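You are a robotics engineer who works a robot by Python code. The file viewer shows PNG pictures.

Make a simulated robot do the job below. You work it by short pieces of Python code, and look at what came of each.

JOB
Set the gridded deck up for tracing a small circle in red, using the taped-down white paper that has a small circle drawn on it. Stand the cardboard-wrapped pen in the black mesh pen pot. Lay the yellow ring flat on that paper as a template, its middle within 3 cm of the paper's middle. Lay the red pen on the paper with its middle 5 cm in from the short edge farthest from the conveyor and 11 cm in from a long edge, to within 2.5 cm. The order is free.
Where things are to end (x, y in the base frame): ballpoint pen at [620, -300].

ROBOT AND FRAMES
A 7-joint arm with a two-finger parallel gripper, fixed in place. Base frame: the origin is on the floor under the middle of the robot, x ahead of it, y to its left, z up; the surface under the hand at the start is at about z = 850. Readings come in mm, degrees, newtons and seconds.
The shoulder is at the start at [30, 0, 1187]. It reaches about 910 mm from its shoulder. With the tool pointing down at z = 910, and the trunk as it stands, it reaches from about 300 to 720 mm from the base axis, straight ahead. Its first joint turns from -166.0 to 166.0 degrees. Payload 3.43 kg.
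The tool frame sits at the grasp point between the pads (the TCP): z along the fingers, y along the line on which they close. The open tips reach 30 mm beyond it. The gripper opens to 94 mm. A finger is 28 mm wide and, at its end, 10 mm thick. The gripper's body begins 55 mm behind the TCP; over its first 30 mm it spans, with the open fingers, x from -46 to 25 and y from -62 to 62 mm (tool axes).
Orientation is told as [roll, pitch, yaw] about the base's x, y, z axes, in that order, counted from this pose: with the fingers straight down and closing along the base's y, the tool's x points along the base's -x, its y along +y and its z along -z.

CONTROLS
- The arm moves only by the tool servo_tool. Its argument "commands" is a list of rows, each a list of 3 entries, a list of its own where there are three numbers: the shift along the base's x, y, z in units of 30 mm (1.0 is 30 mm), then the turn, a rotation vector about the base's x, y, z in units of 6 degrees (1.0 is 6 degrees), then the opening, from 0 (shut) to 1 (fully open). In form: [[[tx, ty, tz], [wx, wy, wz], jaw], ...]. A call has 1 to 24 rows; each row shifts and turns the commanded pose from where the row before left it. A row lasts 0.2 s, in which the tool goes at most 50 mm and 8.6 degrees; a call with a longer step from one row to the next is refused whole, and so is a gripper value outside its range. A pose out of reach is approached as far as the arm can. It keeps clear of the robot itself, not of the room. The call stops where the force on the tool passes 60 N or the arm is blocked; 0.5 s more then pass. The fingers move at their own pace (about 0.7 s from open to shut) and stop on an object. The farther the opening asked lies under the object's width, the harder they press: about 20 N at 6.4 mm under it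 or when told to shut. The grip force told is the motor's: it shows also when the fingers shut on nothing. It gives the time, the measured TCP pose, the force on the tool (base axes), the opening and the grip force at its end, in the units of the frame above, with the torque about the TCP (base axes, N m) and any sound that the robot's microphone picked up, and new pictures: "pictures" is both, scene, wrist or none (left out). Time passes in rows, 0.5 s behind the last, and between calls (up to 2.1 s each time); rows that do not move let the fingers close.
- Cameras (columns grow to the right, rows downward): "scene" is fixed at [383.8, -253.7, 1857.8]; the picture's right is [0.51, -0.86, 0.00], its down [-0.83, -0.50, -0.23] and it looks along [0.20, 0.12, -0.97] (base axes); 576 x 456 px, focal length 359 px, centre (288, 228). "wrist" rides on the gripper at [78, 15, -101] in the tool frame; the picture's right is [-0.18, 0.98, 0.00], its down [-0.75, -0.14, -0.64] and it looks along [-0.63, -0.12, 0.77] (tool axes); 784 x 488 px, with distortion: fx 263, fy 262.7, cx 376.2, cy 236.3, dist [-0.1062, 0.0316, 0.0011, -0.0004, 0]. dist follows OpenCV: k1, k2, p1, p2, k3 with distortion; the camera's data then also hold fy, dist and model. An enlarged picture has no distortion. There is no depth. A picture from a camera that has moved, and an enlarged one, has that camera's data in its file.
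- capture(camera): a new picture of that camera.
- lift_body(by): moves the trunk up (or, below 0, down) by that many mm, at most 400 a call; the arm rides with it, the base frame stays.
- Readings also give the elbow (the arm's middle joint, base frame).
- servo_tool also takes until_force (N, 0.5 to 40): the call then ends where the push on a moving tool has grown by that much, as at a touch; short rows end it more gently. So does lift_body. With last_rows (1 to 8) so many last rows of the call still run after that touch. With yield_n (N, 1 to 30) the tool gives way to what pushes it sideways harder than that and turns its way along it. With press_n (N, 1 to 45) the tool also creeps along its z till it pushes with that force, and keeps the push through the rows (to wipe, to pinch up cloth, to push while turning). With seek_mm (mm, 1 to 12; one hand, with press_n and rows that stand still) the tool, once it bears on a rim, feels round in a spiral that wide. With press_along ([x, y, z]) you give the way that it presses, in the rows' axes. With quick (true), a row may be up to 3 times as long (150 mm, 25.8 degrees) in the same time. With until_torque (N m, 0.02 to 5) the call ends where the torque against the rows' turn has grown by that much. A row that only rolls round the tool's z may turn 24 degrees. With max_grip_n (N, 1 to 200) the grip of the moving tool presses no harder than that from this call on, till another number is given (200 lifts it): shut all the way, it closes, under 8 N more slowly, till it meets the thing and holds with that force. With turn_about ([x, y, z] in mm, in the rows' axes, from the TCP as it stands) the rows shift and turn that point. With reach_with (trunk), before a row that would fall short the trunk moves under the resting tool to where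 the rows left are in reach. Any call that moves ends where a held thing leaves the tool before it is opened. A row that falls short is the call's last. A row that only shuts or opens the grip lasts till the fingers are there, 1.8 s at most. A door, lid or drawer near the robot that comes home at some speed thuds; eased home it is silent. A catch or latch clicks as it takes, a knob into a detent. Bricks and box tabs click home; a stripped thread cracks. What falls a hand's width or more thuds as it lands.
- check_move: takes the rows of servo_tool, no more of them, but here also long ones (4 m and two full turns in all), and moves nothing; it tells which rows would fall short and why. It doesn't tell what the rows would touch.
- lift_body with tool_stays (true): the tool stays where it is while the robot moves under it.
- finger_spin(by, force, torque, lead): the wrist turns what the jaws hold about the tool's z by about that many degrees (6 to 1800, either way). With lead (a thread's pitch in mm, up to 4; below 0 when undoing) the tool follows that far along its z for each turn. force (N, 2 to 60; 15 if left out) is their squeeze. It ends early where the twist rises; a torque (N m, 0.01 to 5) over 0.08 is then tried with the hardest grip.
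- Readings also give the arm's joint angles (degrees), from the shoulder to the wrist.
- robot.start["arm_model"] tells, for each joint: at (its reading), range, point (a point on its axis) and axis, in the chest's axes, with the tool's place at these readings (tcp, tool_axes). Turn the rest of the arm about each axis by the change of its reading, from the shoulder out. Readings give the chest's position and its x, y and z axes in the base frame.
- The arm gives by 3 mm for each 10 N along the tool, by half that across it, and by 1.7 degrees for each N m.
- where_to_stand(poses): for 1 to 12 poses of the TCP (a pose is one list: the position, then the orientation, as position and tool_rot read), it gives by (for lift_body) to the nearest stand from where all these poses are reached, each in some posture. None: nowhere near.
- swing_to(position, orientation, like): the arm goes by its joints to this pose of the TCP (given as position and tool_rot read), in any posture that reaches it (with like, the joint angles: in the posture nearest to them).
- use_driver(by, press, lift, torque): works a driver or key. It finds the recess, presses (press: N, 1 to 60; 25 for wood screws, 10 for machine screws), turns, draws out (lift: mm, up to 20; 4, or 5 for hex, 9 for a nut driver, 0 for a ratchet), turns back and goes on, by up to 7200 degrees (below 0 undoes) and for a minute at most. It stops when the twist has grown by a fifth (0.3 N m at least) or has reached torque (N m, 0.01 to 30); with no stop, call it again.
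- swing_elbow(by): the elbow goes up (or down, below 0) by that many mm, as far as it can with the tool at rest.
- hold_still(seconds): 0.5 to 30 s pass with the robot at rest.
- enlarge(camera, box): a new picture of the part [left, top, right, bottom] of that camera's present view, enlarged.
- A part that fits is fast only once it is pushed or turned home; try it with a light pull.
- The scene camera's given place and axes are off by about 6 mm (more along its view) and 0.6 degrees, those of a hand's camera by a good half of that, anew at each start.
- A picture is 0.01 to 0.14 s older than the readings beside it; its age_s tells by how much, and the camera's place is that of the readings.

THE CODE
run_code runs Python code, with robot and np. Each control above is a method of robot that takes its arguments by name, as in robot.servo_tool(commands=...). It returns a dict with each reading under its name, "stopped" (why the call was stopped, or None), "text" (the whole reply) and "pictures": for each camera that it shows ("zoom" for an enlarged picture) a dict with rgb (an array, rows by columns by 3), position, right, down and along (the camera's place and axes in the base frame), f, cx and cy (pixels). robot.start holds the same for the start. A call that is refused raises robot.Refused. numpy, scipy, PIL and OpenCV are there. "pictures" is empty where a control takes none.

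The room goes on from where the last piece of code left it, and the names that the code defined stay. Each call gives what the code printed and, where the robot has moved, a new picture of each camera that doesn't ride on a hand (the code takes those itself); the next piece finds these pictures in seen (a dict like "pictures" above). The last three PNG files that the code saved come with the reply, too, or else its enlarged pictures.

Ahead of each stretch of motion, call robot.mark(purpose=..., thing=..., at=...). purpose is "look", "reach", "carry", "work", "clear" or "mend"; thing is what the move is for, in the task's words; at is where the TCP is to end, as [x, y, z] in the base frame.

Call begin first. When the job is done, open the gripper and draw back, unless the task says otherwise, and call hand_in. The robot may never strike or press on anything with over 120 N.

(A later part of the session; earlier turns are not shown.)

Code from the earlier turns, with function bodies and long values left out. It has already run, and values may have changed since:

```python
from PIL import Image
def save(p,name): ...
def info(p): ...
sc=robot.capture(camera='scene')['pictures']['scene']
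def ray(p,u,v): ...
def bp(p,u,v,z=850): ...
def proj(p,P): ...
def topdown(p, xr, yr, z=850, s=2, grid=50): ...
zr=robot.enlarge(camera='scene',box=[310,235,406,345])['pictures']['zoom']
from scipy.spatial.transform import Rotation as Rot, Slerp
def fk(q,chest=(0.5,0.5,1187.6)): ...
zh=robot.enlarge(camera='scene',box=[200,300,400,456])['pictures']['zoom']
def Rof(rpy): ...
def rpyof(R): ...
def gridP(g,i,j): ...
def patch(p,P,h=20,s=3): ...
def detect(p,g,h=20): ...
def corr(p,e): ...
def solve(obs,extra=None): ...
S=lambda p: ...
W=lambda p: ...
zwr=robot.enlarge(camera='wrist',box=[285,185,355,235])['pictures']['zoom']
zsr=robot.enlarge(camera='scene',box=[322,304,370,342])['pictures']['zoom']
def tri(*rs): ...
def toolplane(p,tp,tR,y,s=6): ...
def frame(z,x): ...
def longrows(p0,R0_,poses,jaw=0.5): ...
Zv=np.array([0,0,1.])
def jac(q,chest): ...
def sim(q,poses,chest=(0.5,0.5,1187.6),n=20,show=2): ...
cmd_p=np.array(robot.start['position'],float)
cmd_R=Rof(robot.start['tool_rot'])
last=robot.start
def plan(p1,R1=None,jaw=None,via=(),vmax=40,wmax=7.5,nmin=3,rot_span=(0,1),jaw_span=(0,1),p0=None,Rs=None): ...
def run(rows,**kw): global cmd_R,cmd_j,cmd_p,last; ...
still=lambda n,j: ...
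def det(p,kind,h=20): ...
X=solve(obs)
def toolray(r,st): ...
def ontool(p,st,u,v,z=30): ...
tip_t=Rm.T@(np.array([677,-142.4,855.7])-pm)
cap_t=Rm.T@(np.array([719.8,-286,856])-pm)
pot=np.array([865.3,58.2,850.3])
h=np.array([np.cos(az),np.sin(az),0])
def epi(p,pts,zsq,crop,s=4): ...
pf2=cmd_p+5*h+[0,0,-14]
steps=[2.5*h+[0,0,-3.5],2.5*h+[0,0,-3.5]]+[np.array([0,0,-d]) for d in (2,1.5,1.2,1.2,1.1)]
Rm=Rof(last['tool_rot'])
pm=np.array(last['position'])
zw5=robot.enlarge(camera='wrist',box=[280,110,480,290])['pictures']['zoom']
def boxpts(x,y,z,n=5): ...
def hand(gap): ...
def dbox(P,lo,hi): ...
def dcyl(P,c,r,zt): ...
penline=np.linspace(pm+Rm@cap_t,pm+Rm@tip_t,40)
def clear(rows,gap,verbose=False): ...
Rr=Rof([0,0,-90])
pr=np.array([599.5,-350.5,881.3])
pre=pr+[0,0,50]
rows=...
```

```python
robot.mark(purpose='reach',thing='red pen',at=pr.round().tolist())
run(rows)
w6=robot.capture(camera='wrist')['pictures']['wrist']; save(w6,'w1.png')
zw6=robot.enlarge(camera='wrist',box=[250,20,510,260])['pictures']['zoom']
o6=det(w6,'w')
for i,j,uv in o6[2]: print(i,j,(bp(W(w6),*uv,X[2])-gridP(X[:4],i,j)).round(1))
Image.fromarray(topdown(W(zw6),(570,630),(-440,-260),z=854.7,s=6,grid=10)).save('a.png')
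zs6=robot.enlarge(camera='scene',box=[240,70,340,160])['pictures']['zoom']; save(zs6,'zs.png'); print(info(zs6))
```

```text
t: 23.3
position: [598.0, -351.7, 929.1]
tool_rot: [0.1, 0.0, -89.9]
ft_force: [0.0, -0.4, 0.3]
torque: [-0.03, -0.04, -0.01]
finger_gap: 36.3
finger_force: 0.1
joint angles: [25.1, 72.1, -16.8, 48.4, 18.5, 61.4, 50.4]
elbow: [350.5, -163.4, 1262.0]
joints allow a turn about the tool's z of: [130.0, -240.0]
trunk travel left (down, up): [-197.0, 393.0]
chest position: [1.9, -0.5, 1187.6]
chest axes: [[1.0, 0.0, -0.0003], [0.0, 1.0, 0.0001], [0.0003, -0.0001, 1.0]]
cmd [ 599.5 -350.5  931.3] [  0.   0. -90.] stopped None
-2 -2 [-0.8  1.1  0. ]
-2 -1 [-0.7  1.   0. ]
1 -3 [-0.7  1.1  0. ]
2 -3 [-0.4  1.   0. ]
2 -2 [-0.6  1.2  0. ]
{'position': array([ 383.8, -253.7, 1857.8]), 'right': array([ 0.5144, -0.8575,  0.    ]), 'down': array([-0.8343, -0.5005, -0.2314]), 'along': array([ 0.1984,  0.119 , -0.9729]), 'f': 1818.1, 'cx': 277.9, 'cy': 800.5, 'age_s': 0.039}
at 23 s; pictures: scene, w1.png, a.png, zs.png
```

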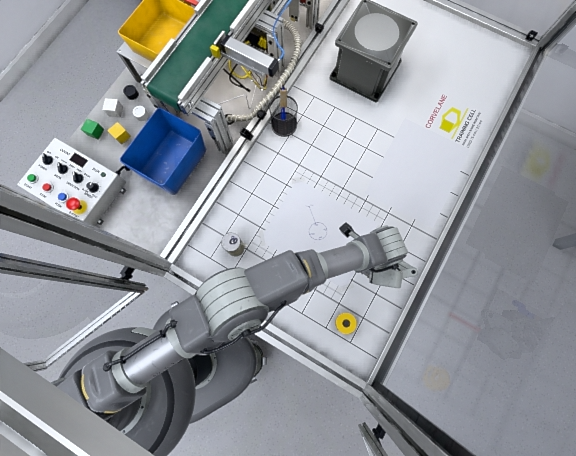

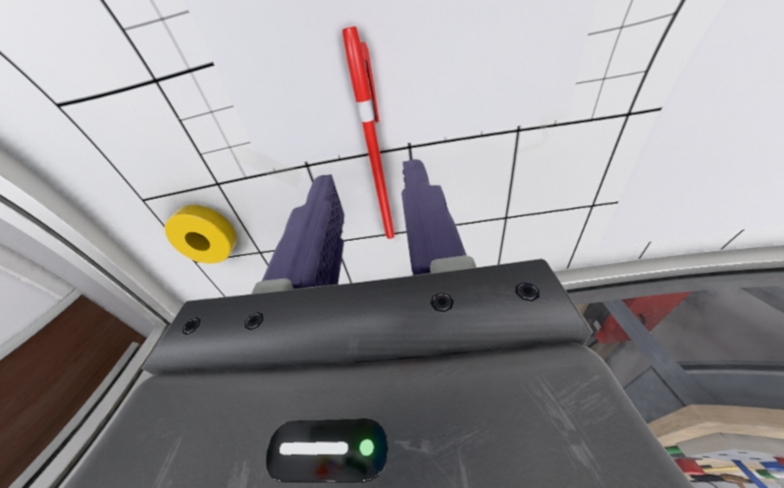

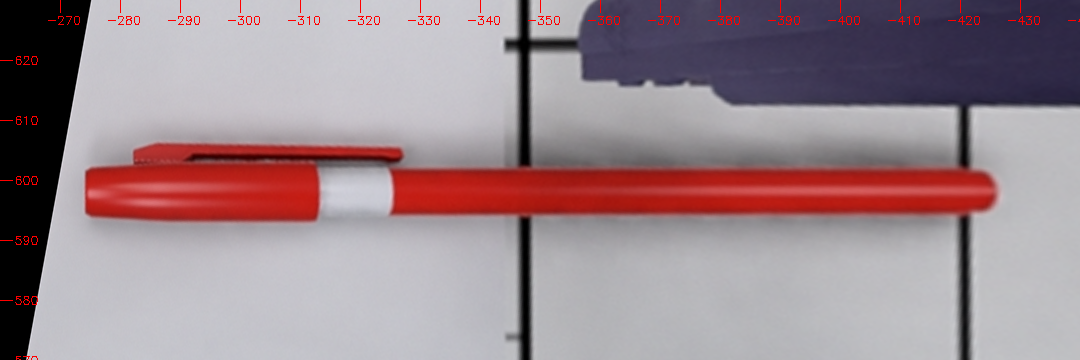

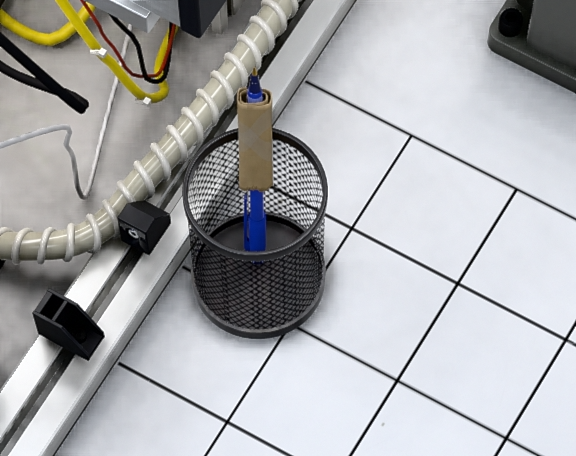

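```python
cmd_p=np.array(last['position'],float)
pr=np.array([599.3,-349.8,881.3])
robot.mark(purpose='reach',thing='red pen',at=pr.round().tolist())
run(plan(pr,None,jaw=0.3,vmax=13))
if not last['stopped'] and last['position'][2]<882.6 and abs(last['ft_force'][2])<5:
    run(still(1,0),max_grip_n=14)
zw7=robot.enlarge(camera='wrist',box=[260,40,500,290])['pictures']['zoom']; save(zw7,'zw1.png')
```

```text
t: 24.9
position: [601.1, -349.9, 882.1]
tool_rot: [0.0, 0.0, -90.0]
ft_force: [0.4, 0.0, -0.6]
torque: [-0.03, 0.01, -0.01]
finger_gap: 28.1
finger_force: 0.0
joint angles: [25.4, 77.5, -16.3, 45.4, 18.9, 58.9, 50.9]
elbow: [353.5, -165.0, 1231.7]
joints allow a turn about the tool's z of: [130.0, -240.0]
trunk travel left (down, up): [-197.0, 393.0]
chest position: [1.9, -0.6, 1187.6]
chest axes: [[1.0, 0.0, -0.0003], [0.0, 1.0, 0.0002], [0.0003, -0.0002, 1.0]]
cmd [ 599.3 -349.8  881.3] [  0.   0. -90.] stopped None
t: 26.7
position: [601.1, -349.8, 882.1]
tool_rot: [0.0, -0.1, -89.9]
ft_force: [0.7, 0.7, 1.6]
mean force: [0.03, -0.37, 0.28]
torque: [0.01, -0.02, 0.04]
finger_gap: 6.5
finger_force: 18.2
joint angles: [25.4, 77.4, -16.4, 45.5, 18.8, 58.8, 50.9]
elbow: [352.7, -164.7, 1232.9]
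joints allow a turn about the tool's z of: [130.0, -240.0]
trunk travel left (down, up): [-197.0, 393.0]
chest position: [1.8, -0.4, 1187.6]
chest axes: [[1.0, 0.0001, -0.0003], [-0.0001, 1.0, 0.0], [0.0003, 0.0, 1.0]]
cmd [ 599.3 -349.8  881.3] [  0.   0. -90.] stopped None
at 27 s; pictures: scene, zw1.png
```

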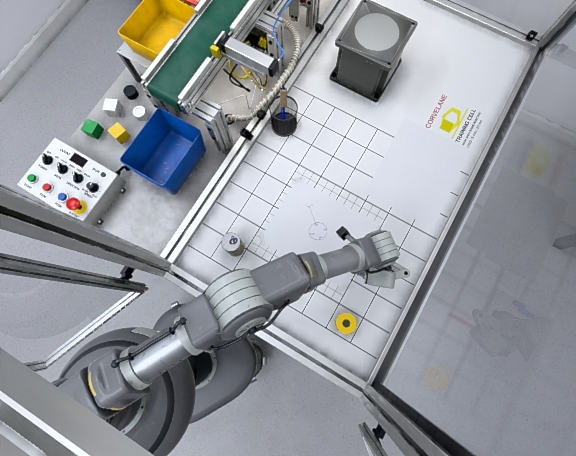

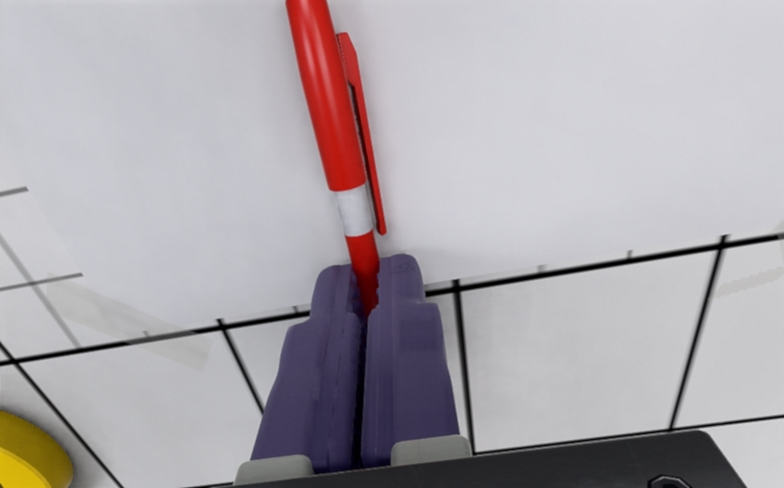

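```python
cmd_p=np.array([600.5,-349.8,882.0])
pr2=np.array([621,-298.5,882.5])
rows=plan(pr2,Rof([0,0,0]),via=[cmd_p+[0,0,45],pr2+[0,0,45]],rot_span=(0.05,0.92),vmax=12,wmax=7.5)
print(len(rows),robot.check_move(commands=rows)['text']); clear(rows,7)
robot.mark(purpose='carry',thing='red pen',at=pr2.round().tolist())
run(rows)
w8=robot.capture(camera='wrist')['pictures']['wrist']; save(w8,'w1.png')
zw8=robot.enlarge(camera='wrist',box=[260,40,500,290])['pictures']['zoom']; save(zw8,'zw1.png')
```

```text
17 every row is in reach
{'cyl': 350.0, 'conv': 370.0, 'pot': 311.0, 'can': 206.0, 'pen': 362.0, 'wall': 55.0, 'rail': 197.0, 'deck': 2.0}
t: 30.4
position: [620.1, -299.3, 883.2]
tool_rot: [0.1, -0.3, 0.1]
ft_force: [-0.2, 0.1, 0.1]
torque: [-0.01, 0.01, -0.03]
finger_gap: 6.5
finger_force: 17.9
joint angles: [26.8, 74.8, -0.1, 49.4, 0.5, 55.6, -27.2]
elbow: [350.0, -162.4, 1247.3]
joints allow a turn about the tool's z of: [220.0, -160.0]
trunk travel left (down, up): [-197.0, 393.0]
chest position: [1.8, -0.6, 1187.6]
chest axes: [[1.0, 0.0, -0.0003], [0.0, 1.0, 0.0001], [0.0003, -0.0001, 1.0]]
cmd [ 621.  -298.5  882.5] [0. 0. 0.] stopped None
at 30 s; pictures: scene, w1.png, zw1.png
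```

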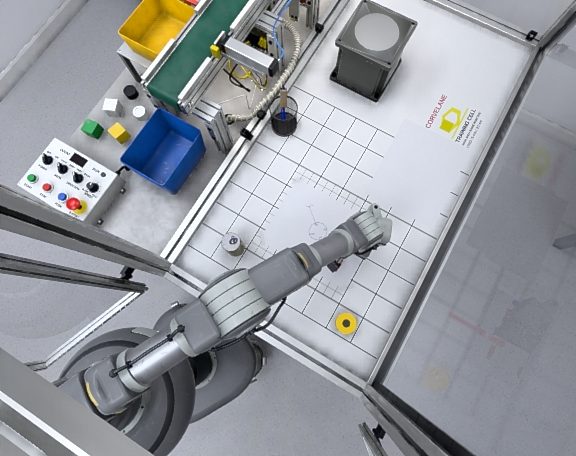

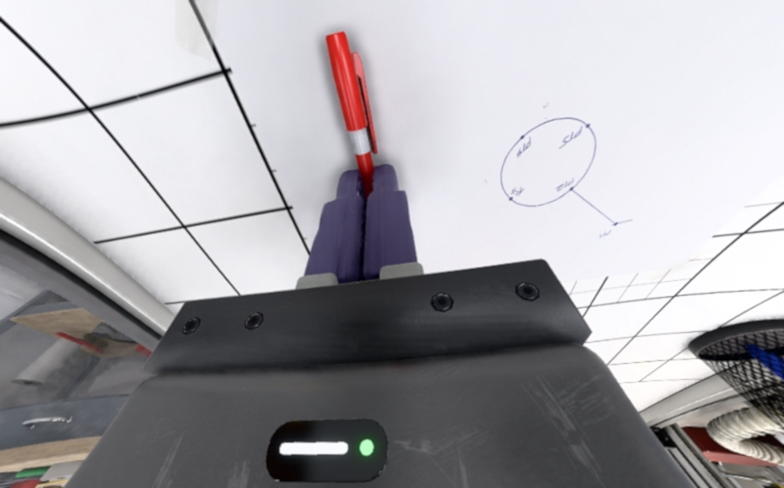

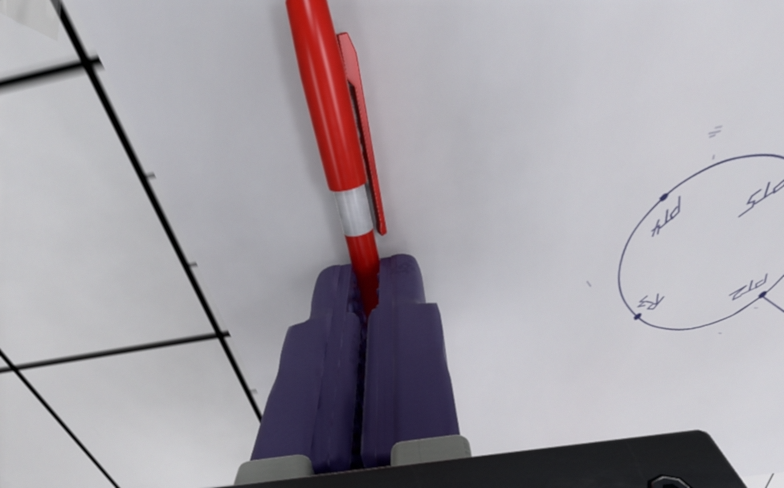

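```python
ring,er=tri(ray(W(zwr),371,283),ray(S(zsr),293,233),ray(W(w6),197.5,241)); print(ring,er)
robot.mark(purpose='clear',thing='red pen',at=[621,-298,882])
run([[[0,0,-1/30],[0,0,0],0.0]]+still(1,0.28))
pq=np.array([ring[0],ring[1],883.0]); pre=pq+[0,0,50]
rows=plan(pre,None,jaw=0.85,via=[cmd_p+[0,0,90],pre+[40,20,35]],vmax=32,jaw_span=(0.3,1))
print(len(rows),robot.check_move(commands=rows+longrows(pre,cmd_R,[(pq,cmd_R)],0.85))['text']); clear(rows,80)
if last['finger_gap']>20:
    robot.mark(purpose='reach',thing='yellow ring',at=pq.round().tolist())
    run(rows)
w9=robot.capture(camera='wrist')['pictures']['wrist']; save(w9,'w1.png')
zw9=robot.enlarge(camera='wrist',box=[240,60,500,260])['pictures']['zoom']
Image.fromarray(topdown(W(zw9),(390,480),(-440,-340),z=867,s=6,grid=10)).save('a.png')
```

```text
[ 436.85095623 -390.47550803  866.52726587] [0.5, 1.21, 1.0]
t: 31.4
position: [620.0, -296.9, 881.9]
tool_rot: [-0.1, 0.3, 0.0]
ft_force: [-0.4, 0.2, -0.9]
torque: [0.03, -0.02, 0.01]
finger_gap: 26.4
finger_force: 0.1
joint angles: [26.5, 75.3, -0.4, 48.6, 0.3, 56.3, -26.8]
elbow: [351.4, -159.9, 1242.8]
joints allow a turn about the tool's z of: [220.0, -160.0]
trunk travel left (down, up): [-197.0, 393.0]
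chest position: [1.9, -0.6, 1187.6]
chest axes: [[1.0, 0.0, -0.0004], [0.0, 1.0, 0.0001], [0.0004, -0.0001, 1.0]]
cmd [ 621.  -298.5  881.5] [0. 0. 0.] stopped None
10 every row is in reach
{'cyl': 350.0, 'conv': 379.0, 'pot': 311.0, 'can': 219.0, 'pen': 364.0, 'wall': 35.0, 'rail': 90.0, 'deck': 12.0}
t: 33.7
position: [437.9, -390.4, 934.6]
tool_rot: [0.4, 0.1, 0.2]
ft_force: [-0.1, 0.5, -0.5]
torque: [0.02, 0.0, -0.01]
finger_gap: 79.9
finger_force: 0.0
joint angles: [44.1, 54.1, 0.5, 85.4, -0.5, 40.7, -43.6]
elbow: [257.0, -221.3, 1369.5]
joints allow a turn about the tool's z of: [260.0, -170.0]
trunk travel left (down, up): [-197.0, 393.0]
chest position: [1.8, -0.7, 1187.6]
chest axes: [[1.0, 0.0, -0.0002], [0.0, 1.0, 0.0002], [0.0002, -0.0002, 1.0]]
cmd [ 436.9 -390.5  933. ] [0. 0. 0.] stopped None
at 34 s; pictures: scene, w1.png, a.png
```

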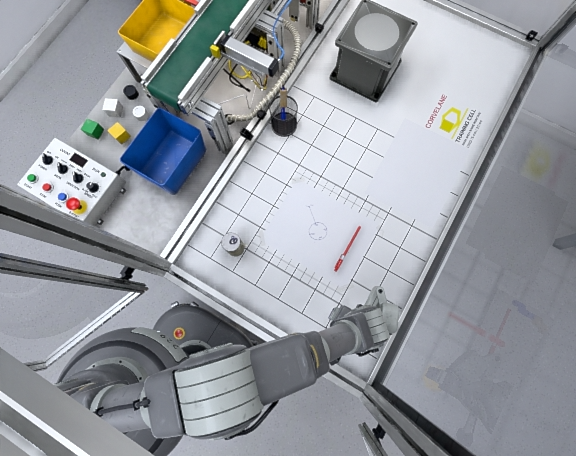

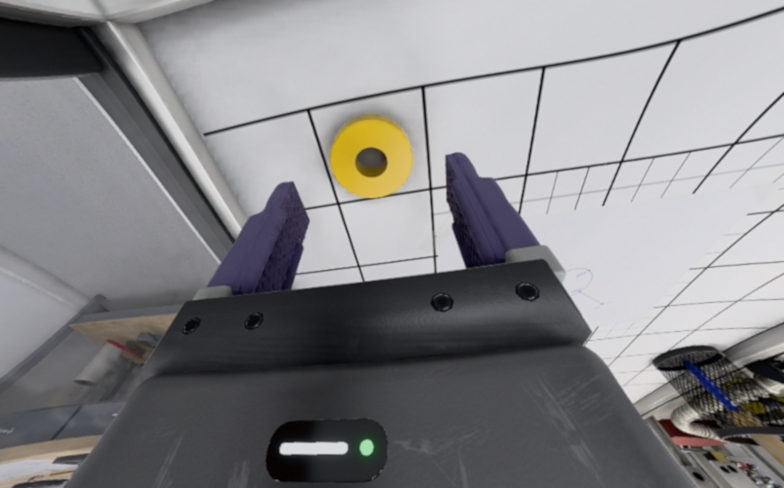

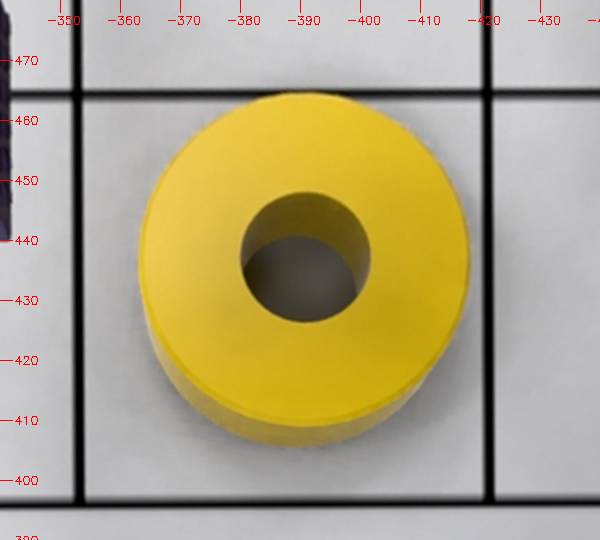

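```python
pq=np.array([436.8,-389.8,882.5])
robot.mark(purpose='reach',thing='yellow ring',at=pq.round().tolist())
run(plan(pq,None,jaw=0.78,vmax=14))
if not last['stopped'] and abs(last['ft_force'][2])<5:
    run(still(1,0),max_grip_n=14)
zw10=robot.enlarge(camera='wrist',box=[240,80,520,290])['pictures']['zoom']; save(zw10,'zw1.png')
```

```text
t: 35.3
position: [436.5, -388.9, 882.3]
tool_rot: [0.4, 0.1, 0.2]
ft_force: [-0.8, 0.3, 0.5]
torque: [-0.02, 0.01, -0.02]
finger_gap: 73.9
finger_force: 0.1
joint angles: [44.1, 60.0, 0.5, 83.6, -0.6, 36.6, -43.4]
elbow: [271.1, -231.9, 1337.3]
joints allow a turn about the tool's z of: [260.0, -170.0]
trunk travel left (down, up): [-197.0, 393.0]
chest position: [1.8, -0.7, 1187.6]
chest axes: [[1.0, 0.0, -0.0003], [0.0, 1.0, 0.0002], [0.0003, -0.0002, 1.0]]
cmd [ 436.8 -389.8  882.5] [0. 0. 0.] stopped None
t: 37.0
position: [436.4, -388.4, 882.4]
tool_rot: [0.3, 0.1, 0.2]
ft_force: [-0.9, -0.5, 0.8]
mean force: [-0.09, 0.21, 0.32]
torque: [-0.02, -0.04, 0.02]
finger_gap: 55.5
finger_force: 11.8
joint angles: [44.0, 60.0, 0.5, 83.7, -0.6, 36.6, -43.4]
elbow: [271.1, -231.9, 1337.3]
joints allow a turn about the tool's z of: [260.0, -170.0]
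trunk travel left (down, up): [-197.0, 393.0]
chest position: [1.7, -0.5, 1187.6]
chest axes: [[1.0, 0.0, -0.0001], [0.0, 1.0, 0.0001], [0.0001, -0.0001, 1.0]]
cmd [ 436.8 -389.8  882.5] [0. 0. 0.] stopped None
at 37 s; pictures: scene, zw1.png
```

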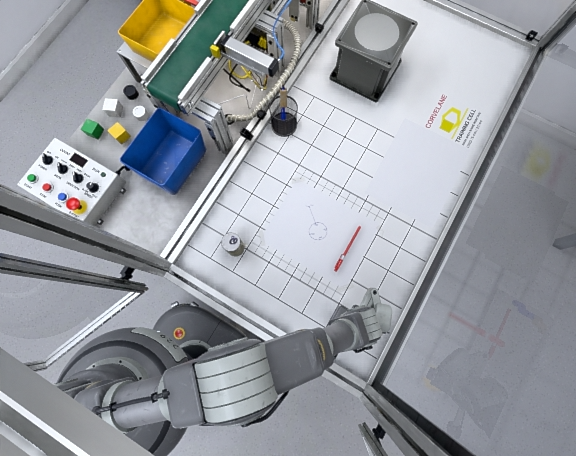

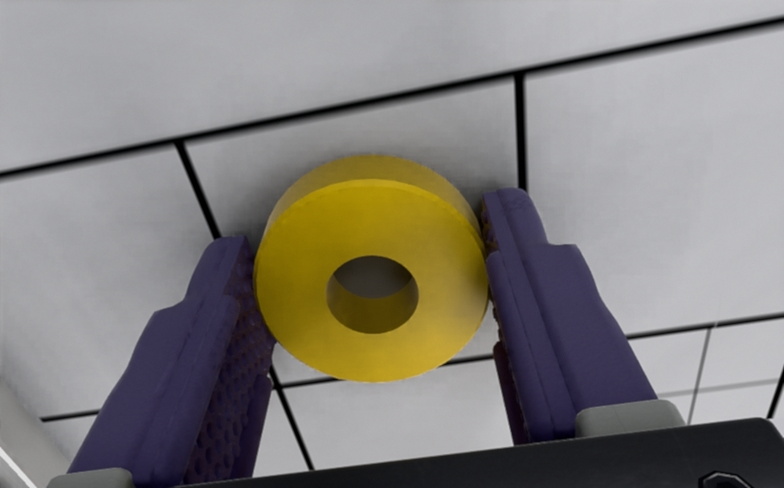

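```python
pq2=np.array([622.3,-204.5,883.0])
rows=plan(pq2+[0,0,6],None,via=[cmd_p+[0,0,85],pq2+[0,0,85]],vmax=28)+[[[0,0,-4/30],[0,0,0],0.0],[[0,0,-2/30],[0,0,0],0.0]]
print(len(rows),robot.check_move(commands=rows)['text']); clear(rows,56,True)
robot.mark(purpose='carry',thing='yellow ring',at=pq2.round().tolist())
run(rows)
zw11=robot.enlarge(camera='wrist',box=[240,80,520,290])['pictures']['zoom']; save(zw11,'zw1.png')
```

```text
16 every row is in reach
[ 437. -389.  891.] [528. 495. 498. 275. 549.  36.  86.  11.]
[ 443. -384.  907.] [521. 488. 491. 271. 545.  41.  92.  27.]
[ 457. -370.  924.] [500. 470. 473. 260. 528.  55. 108.  44.]
[ 474. -353.  935.] [476. 449. 450. 245. 507.  72. 126.  54.]
[ 492. -335.  942.] [451. 428. 426. 230. 483.  90. 145.  61.]
[ 510. -317.  946.] [425. 406. 400. 215. 458. 108. 157.  65.]
[ 528. -298.  947.] [398. 384. 375. 201. 433. 127. 167.  67.]
[ 547. -280.  947.] [372. 363. 349. 189. 407. 145. 177.  66.]
[ 565. -261.  944.] [346. 343. 323. 178. 381. 164. 187.  63.]
[ 584. -243.  938.] [321. 323. 296. 169. 355. 182. 196.  58.]
[ 601. -226.  928.] [298. 306. 271. 160. 329. 199. 203.  48.]
[ 616. -211.  913.] [278. 291. 248. 144. 306. 214. 206.  33.]
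[ 622. -205.  898.] [270. 285. 238. 135. 295. 220. 204.  17.]
[ 622. -204.  889.] [269. 284. 237. 131. 292. 220. 201.   9.]
[ 622. -204.  885.] [269. 284. 237. 130. 291. 220. 199.   5.]
[ 622. -204.  883.] [269. 284. 237. 130. 291. 220. 198.   3.]
{'cyl': 269.0, 'conv': 284.0, 'pot': 237.0, 'can': 130.0, 'pen': 291.0, 'wall': 36.0, 'rail': 86.0, 'deck': 3.0}
t: 40.6
position: [621.8, -203.4, 883.0]
tool_rot: [0.1, -0.1, 0.1]
ft_force: [0.7, -0.2, 0.1]
torque: [0.0, -0.03, 0.0]
finger_gap: 55.5
finger_force: 12.0
joint angles: [18.7, 68.1, -0.6, 64.4, 0.9, 47.4, -19.6]
elbow: [365.0, -114.3, 1284.5]
joints allow a turn about the tool's z of: [220.0, -180.0]
trunk travel left (down, up): [-197.0, 393.0]
chest position: [2.0, -0.5, 1187.6]
chest axes: [[1.0, 0.0, -0.0004], [0.0, 1.0, 0.0001], [0.0004, -0.0001, 1.0]]
cmd [ 622.3 -204.5  883. ] [0. 0. 0.] stopped None
at 41 s; pictures: scene, zw1.png
```

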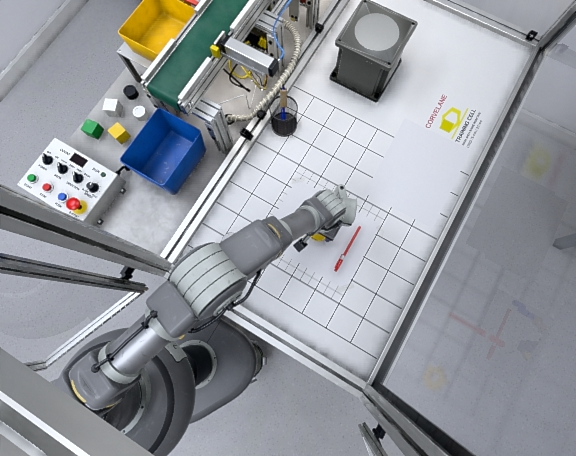

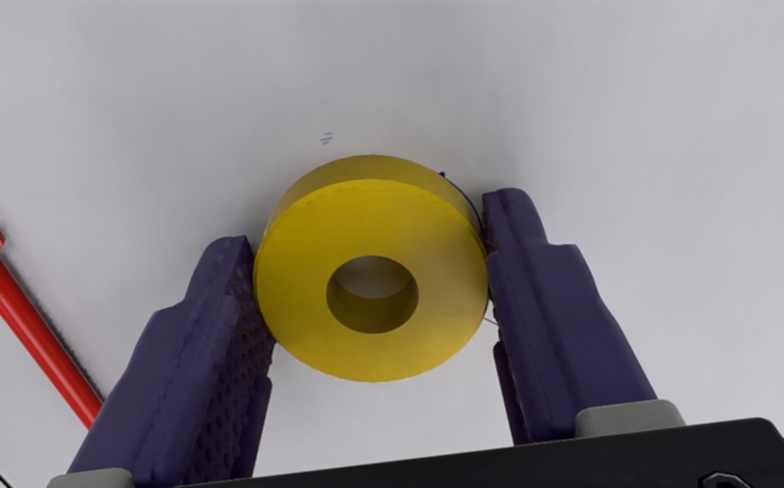

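```python
home=np.array([385,-255,1050.])
robot.mark(purpose='clear',thing='yellow ring',at=home.tolist())
run(still(1,1.0))
rows=plan(home,None,jaw=1.0,via=[cmd_p+[0,0,130]],vmax=36)
print(len(rows),robot.check_move(commands=rows)['text']); clear(rows,94)
if last['finger_gap']>80: run(rows)
zf=robot.enlarge(camera='scene',box=[200,150,420,350])['pictures']['zoom']
td=topdown(S(zf),(380,780),(-520,-20),z=850.5,s=2.4,grid=50); Image.fromarray(td).save('a.png')
zf2=robot.enlarge(camera='scene',box=[240,70,340,160])['pictures']['zoom']; save(zf2,'zs.png')
rgb=zf['rgb'].astype(int)
for n,m,z in (('red',(rgb[...,0]>140)&(rgb[...,1]<80)&(rgb[...,2]<80),854.5),('ring',(rgb[...,0]>180)&(rgb[...,1]>150)&(rgb[...,2]<90),862)):
    v,u=np.nonzero(m); P=np.array([bp(S(zf),a_,b_,z) for a_,b_ in zip(u,v)]); P=P[(P[:,0]>500)&(P[:,1]<-60)]
    print(n,P.min(0).round(1),P.max(0).round(1),((P.min(0)+P.max(0))/2).round(1))
sf=robot.capture(camera='scene')['pictures']['scene']
Image.fromarray(np.hstack([sc['rgb'],sf['rgb'],np.clip(3*np.abs(sc['rgb'].astype(int)-sf['rgb']),0,255)]).astype(np.uint8)).save('b.png')
```

```text
t: 41.5
position: [622.1, -203.5, 883.5]
tool_rot: [0.1, -0.1, 0.1]
ft_force: [-0.9, 0.0, -0.4]
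mean force: [0.11, 0.1, -0.08]
torque: [0.0, 0.02, 0.01]
finger_gap: 94.4
finger_force: 0.1
joint angles: [18.7, 68.1, -0.6, 64.2, 0.9, 47.6, -19.6]
elbow: [365.0, -114.3, 1284.5]
joints allow a turn about the tool's z of: [220.0, -180.0]
trunk travel left (down, up): [-197.0, 393.0]
chest position: [1.9, -0.5, 1187.6]
chest axes: [[1.0, 0.0, -0.0003], [0.0, 1.0, 0.0001], [0.0003, -0.0001, 1.0]]
cmd [ 622.3 -204.5  883. ] [0. 0. 0.] stopped None
11 every row is in reach
{'cyl': 269.0, 'conv': 283.0, 'pot': 238.0, 'can': 133.0, 'pen': 293.0, 'wall': 170.0, 'rail': 140.0, 'deck': 15.0}
t: 44.2
position: [386.5, -252.5, 1049.9]
tool_rot: [0.0, -0.3, 0.1]
ft_force: [0.1, -0.1, -0.1]
torque: [0.01, 0.02, -0.01]
finger_gap: 94.4
finger_force: 0.1
joint angles: [33.5, 26.7, -2.6, 114.8, 2.3, 38.4, -37.6]
elbow: [194.2, -110.1, 1496.6]
joints allow a turn about the tool's z of: [260.0, -190.0]
trunk travel left (down, up): [-197.0, 393.0]
chest position: [1.7, -0.5, 1187.4]
chest axes: [[1.0, 0.0, -0.0002], [0.0, 1.0, 0.0], [0.0002, 0.0, 1.0]]
cmd [ 385. -255. 1050.] [0. 0. 0.] stopped None
red [ 546.2 -302.5  854.5] [ 693.8 -291.6  854.5] [ 620.  -297.1  854.5]
ring [ 595.2 -230.3  862. ] [ 633.7 -179.3  862. ] [ 614.4 -204.8  862. ]
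at 44 s; pictures: scene, a.png, zs.png, b.png
```

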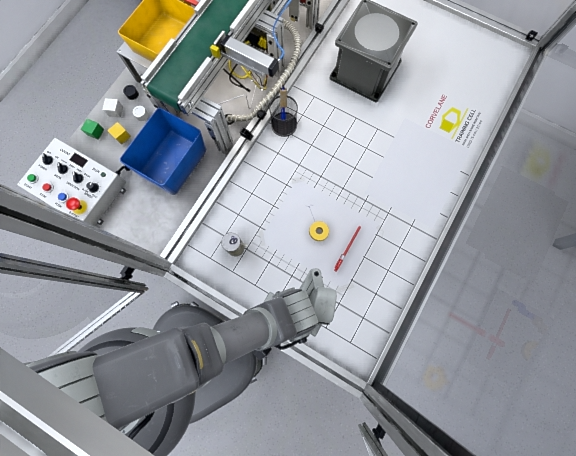

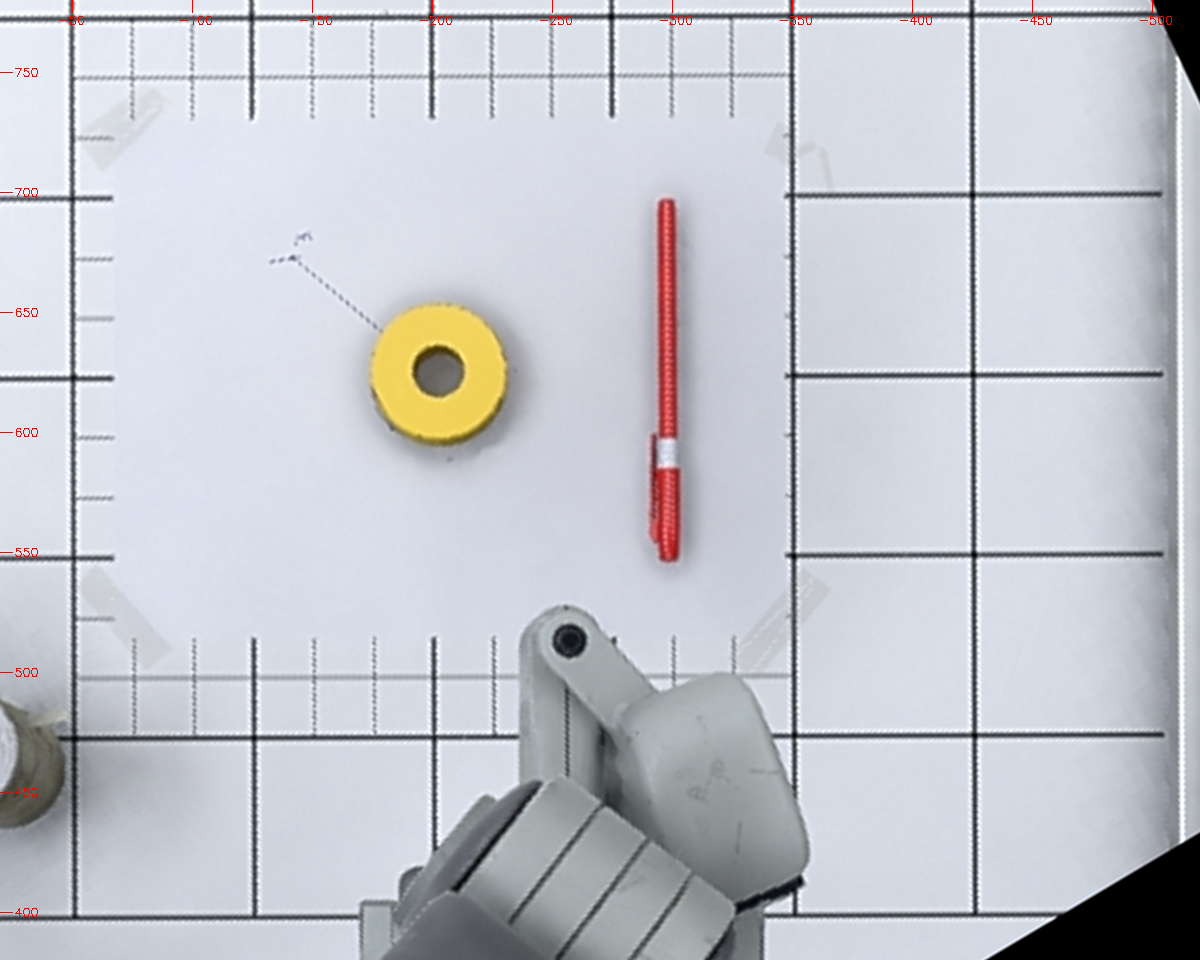

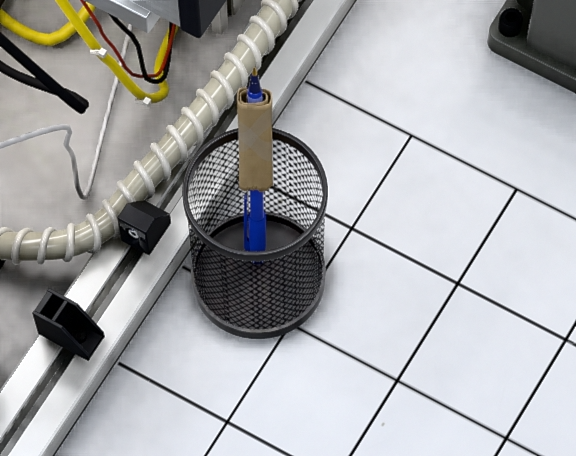

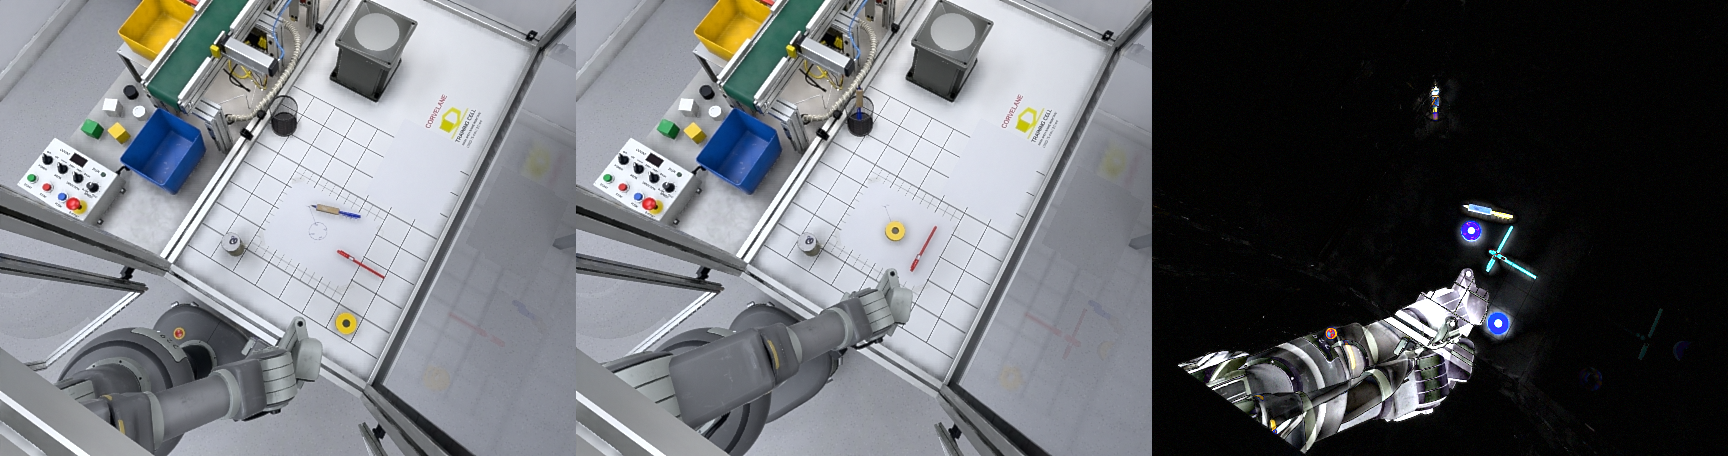

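Request:
hand_in()

```text
Handed in.
```

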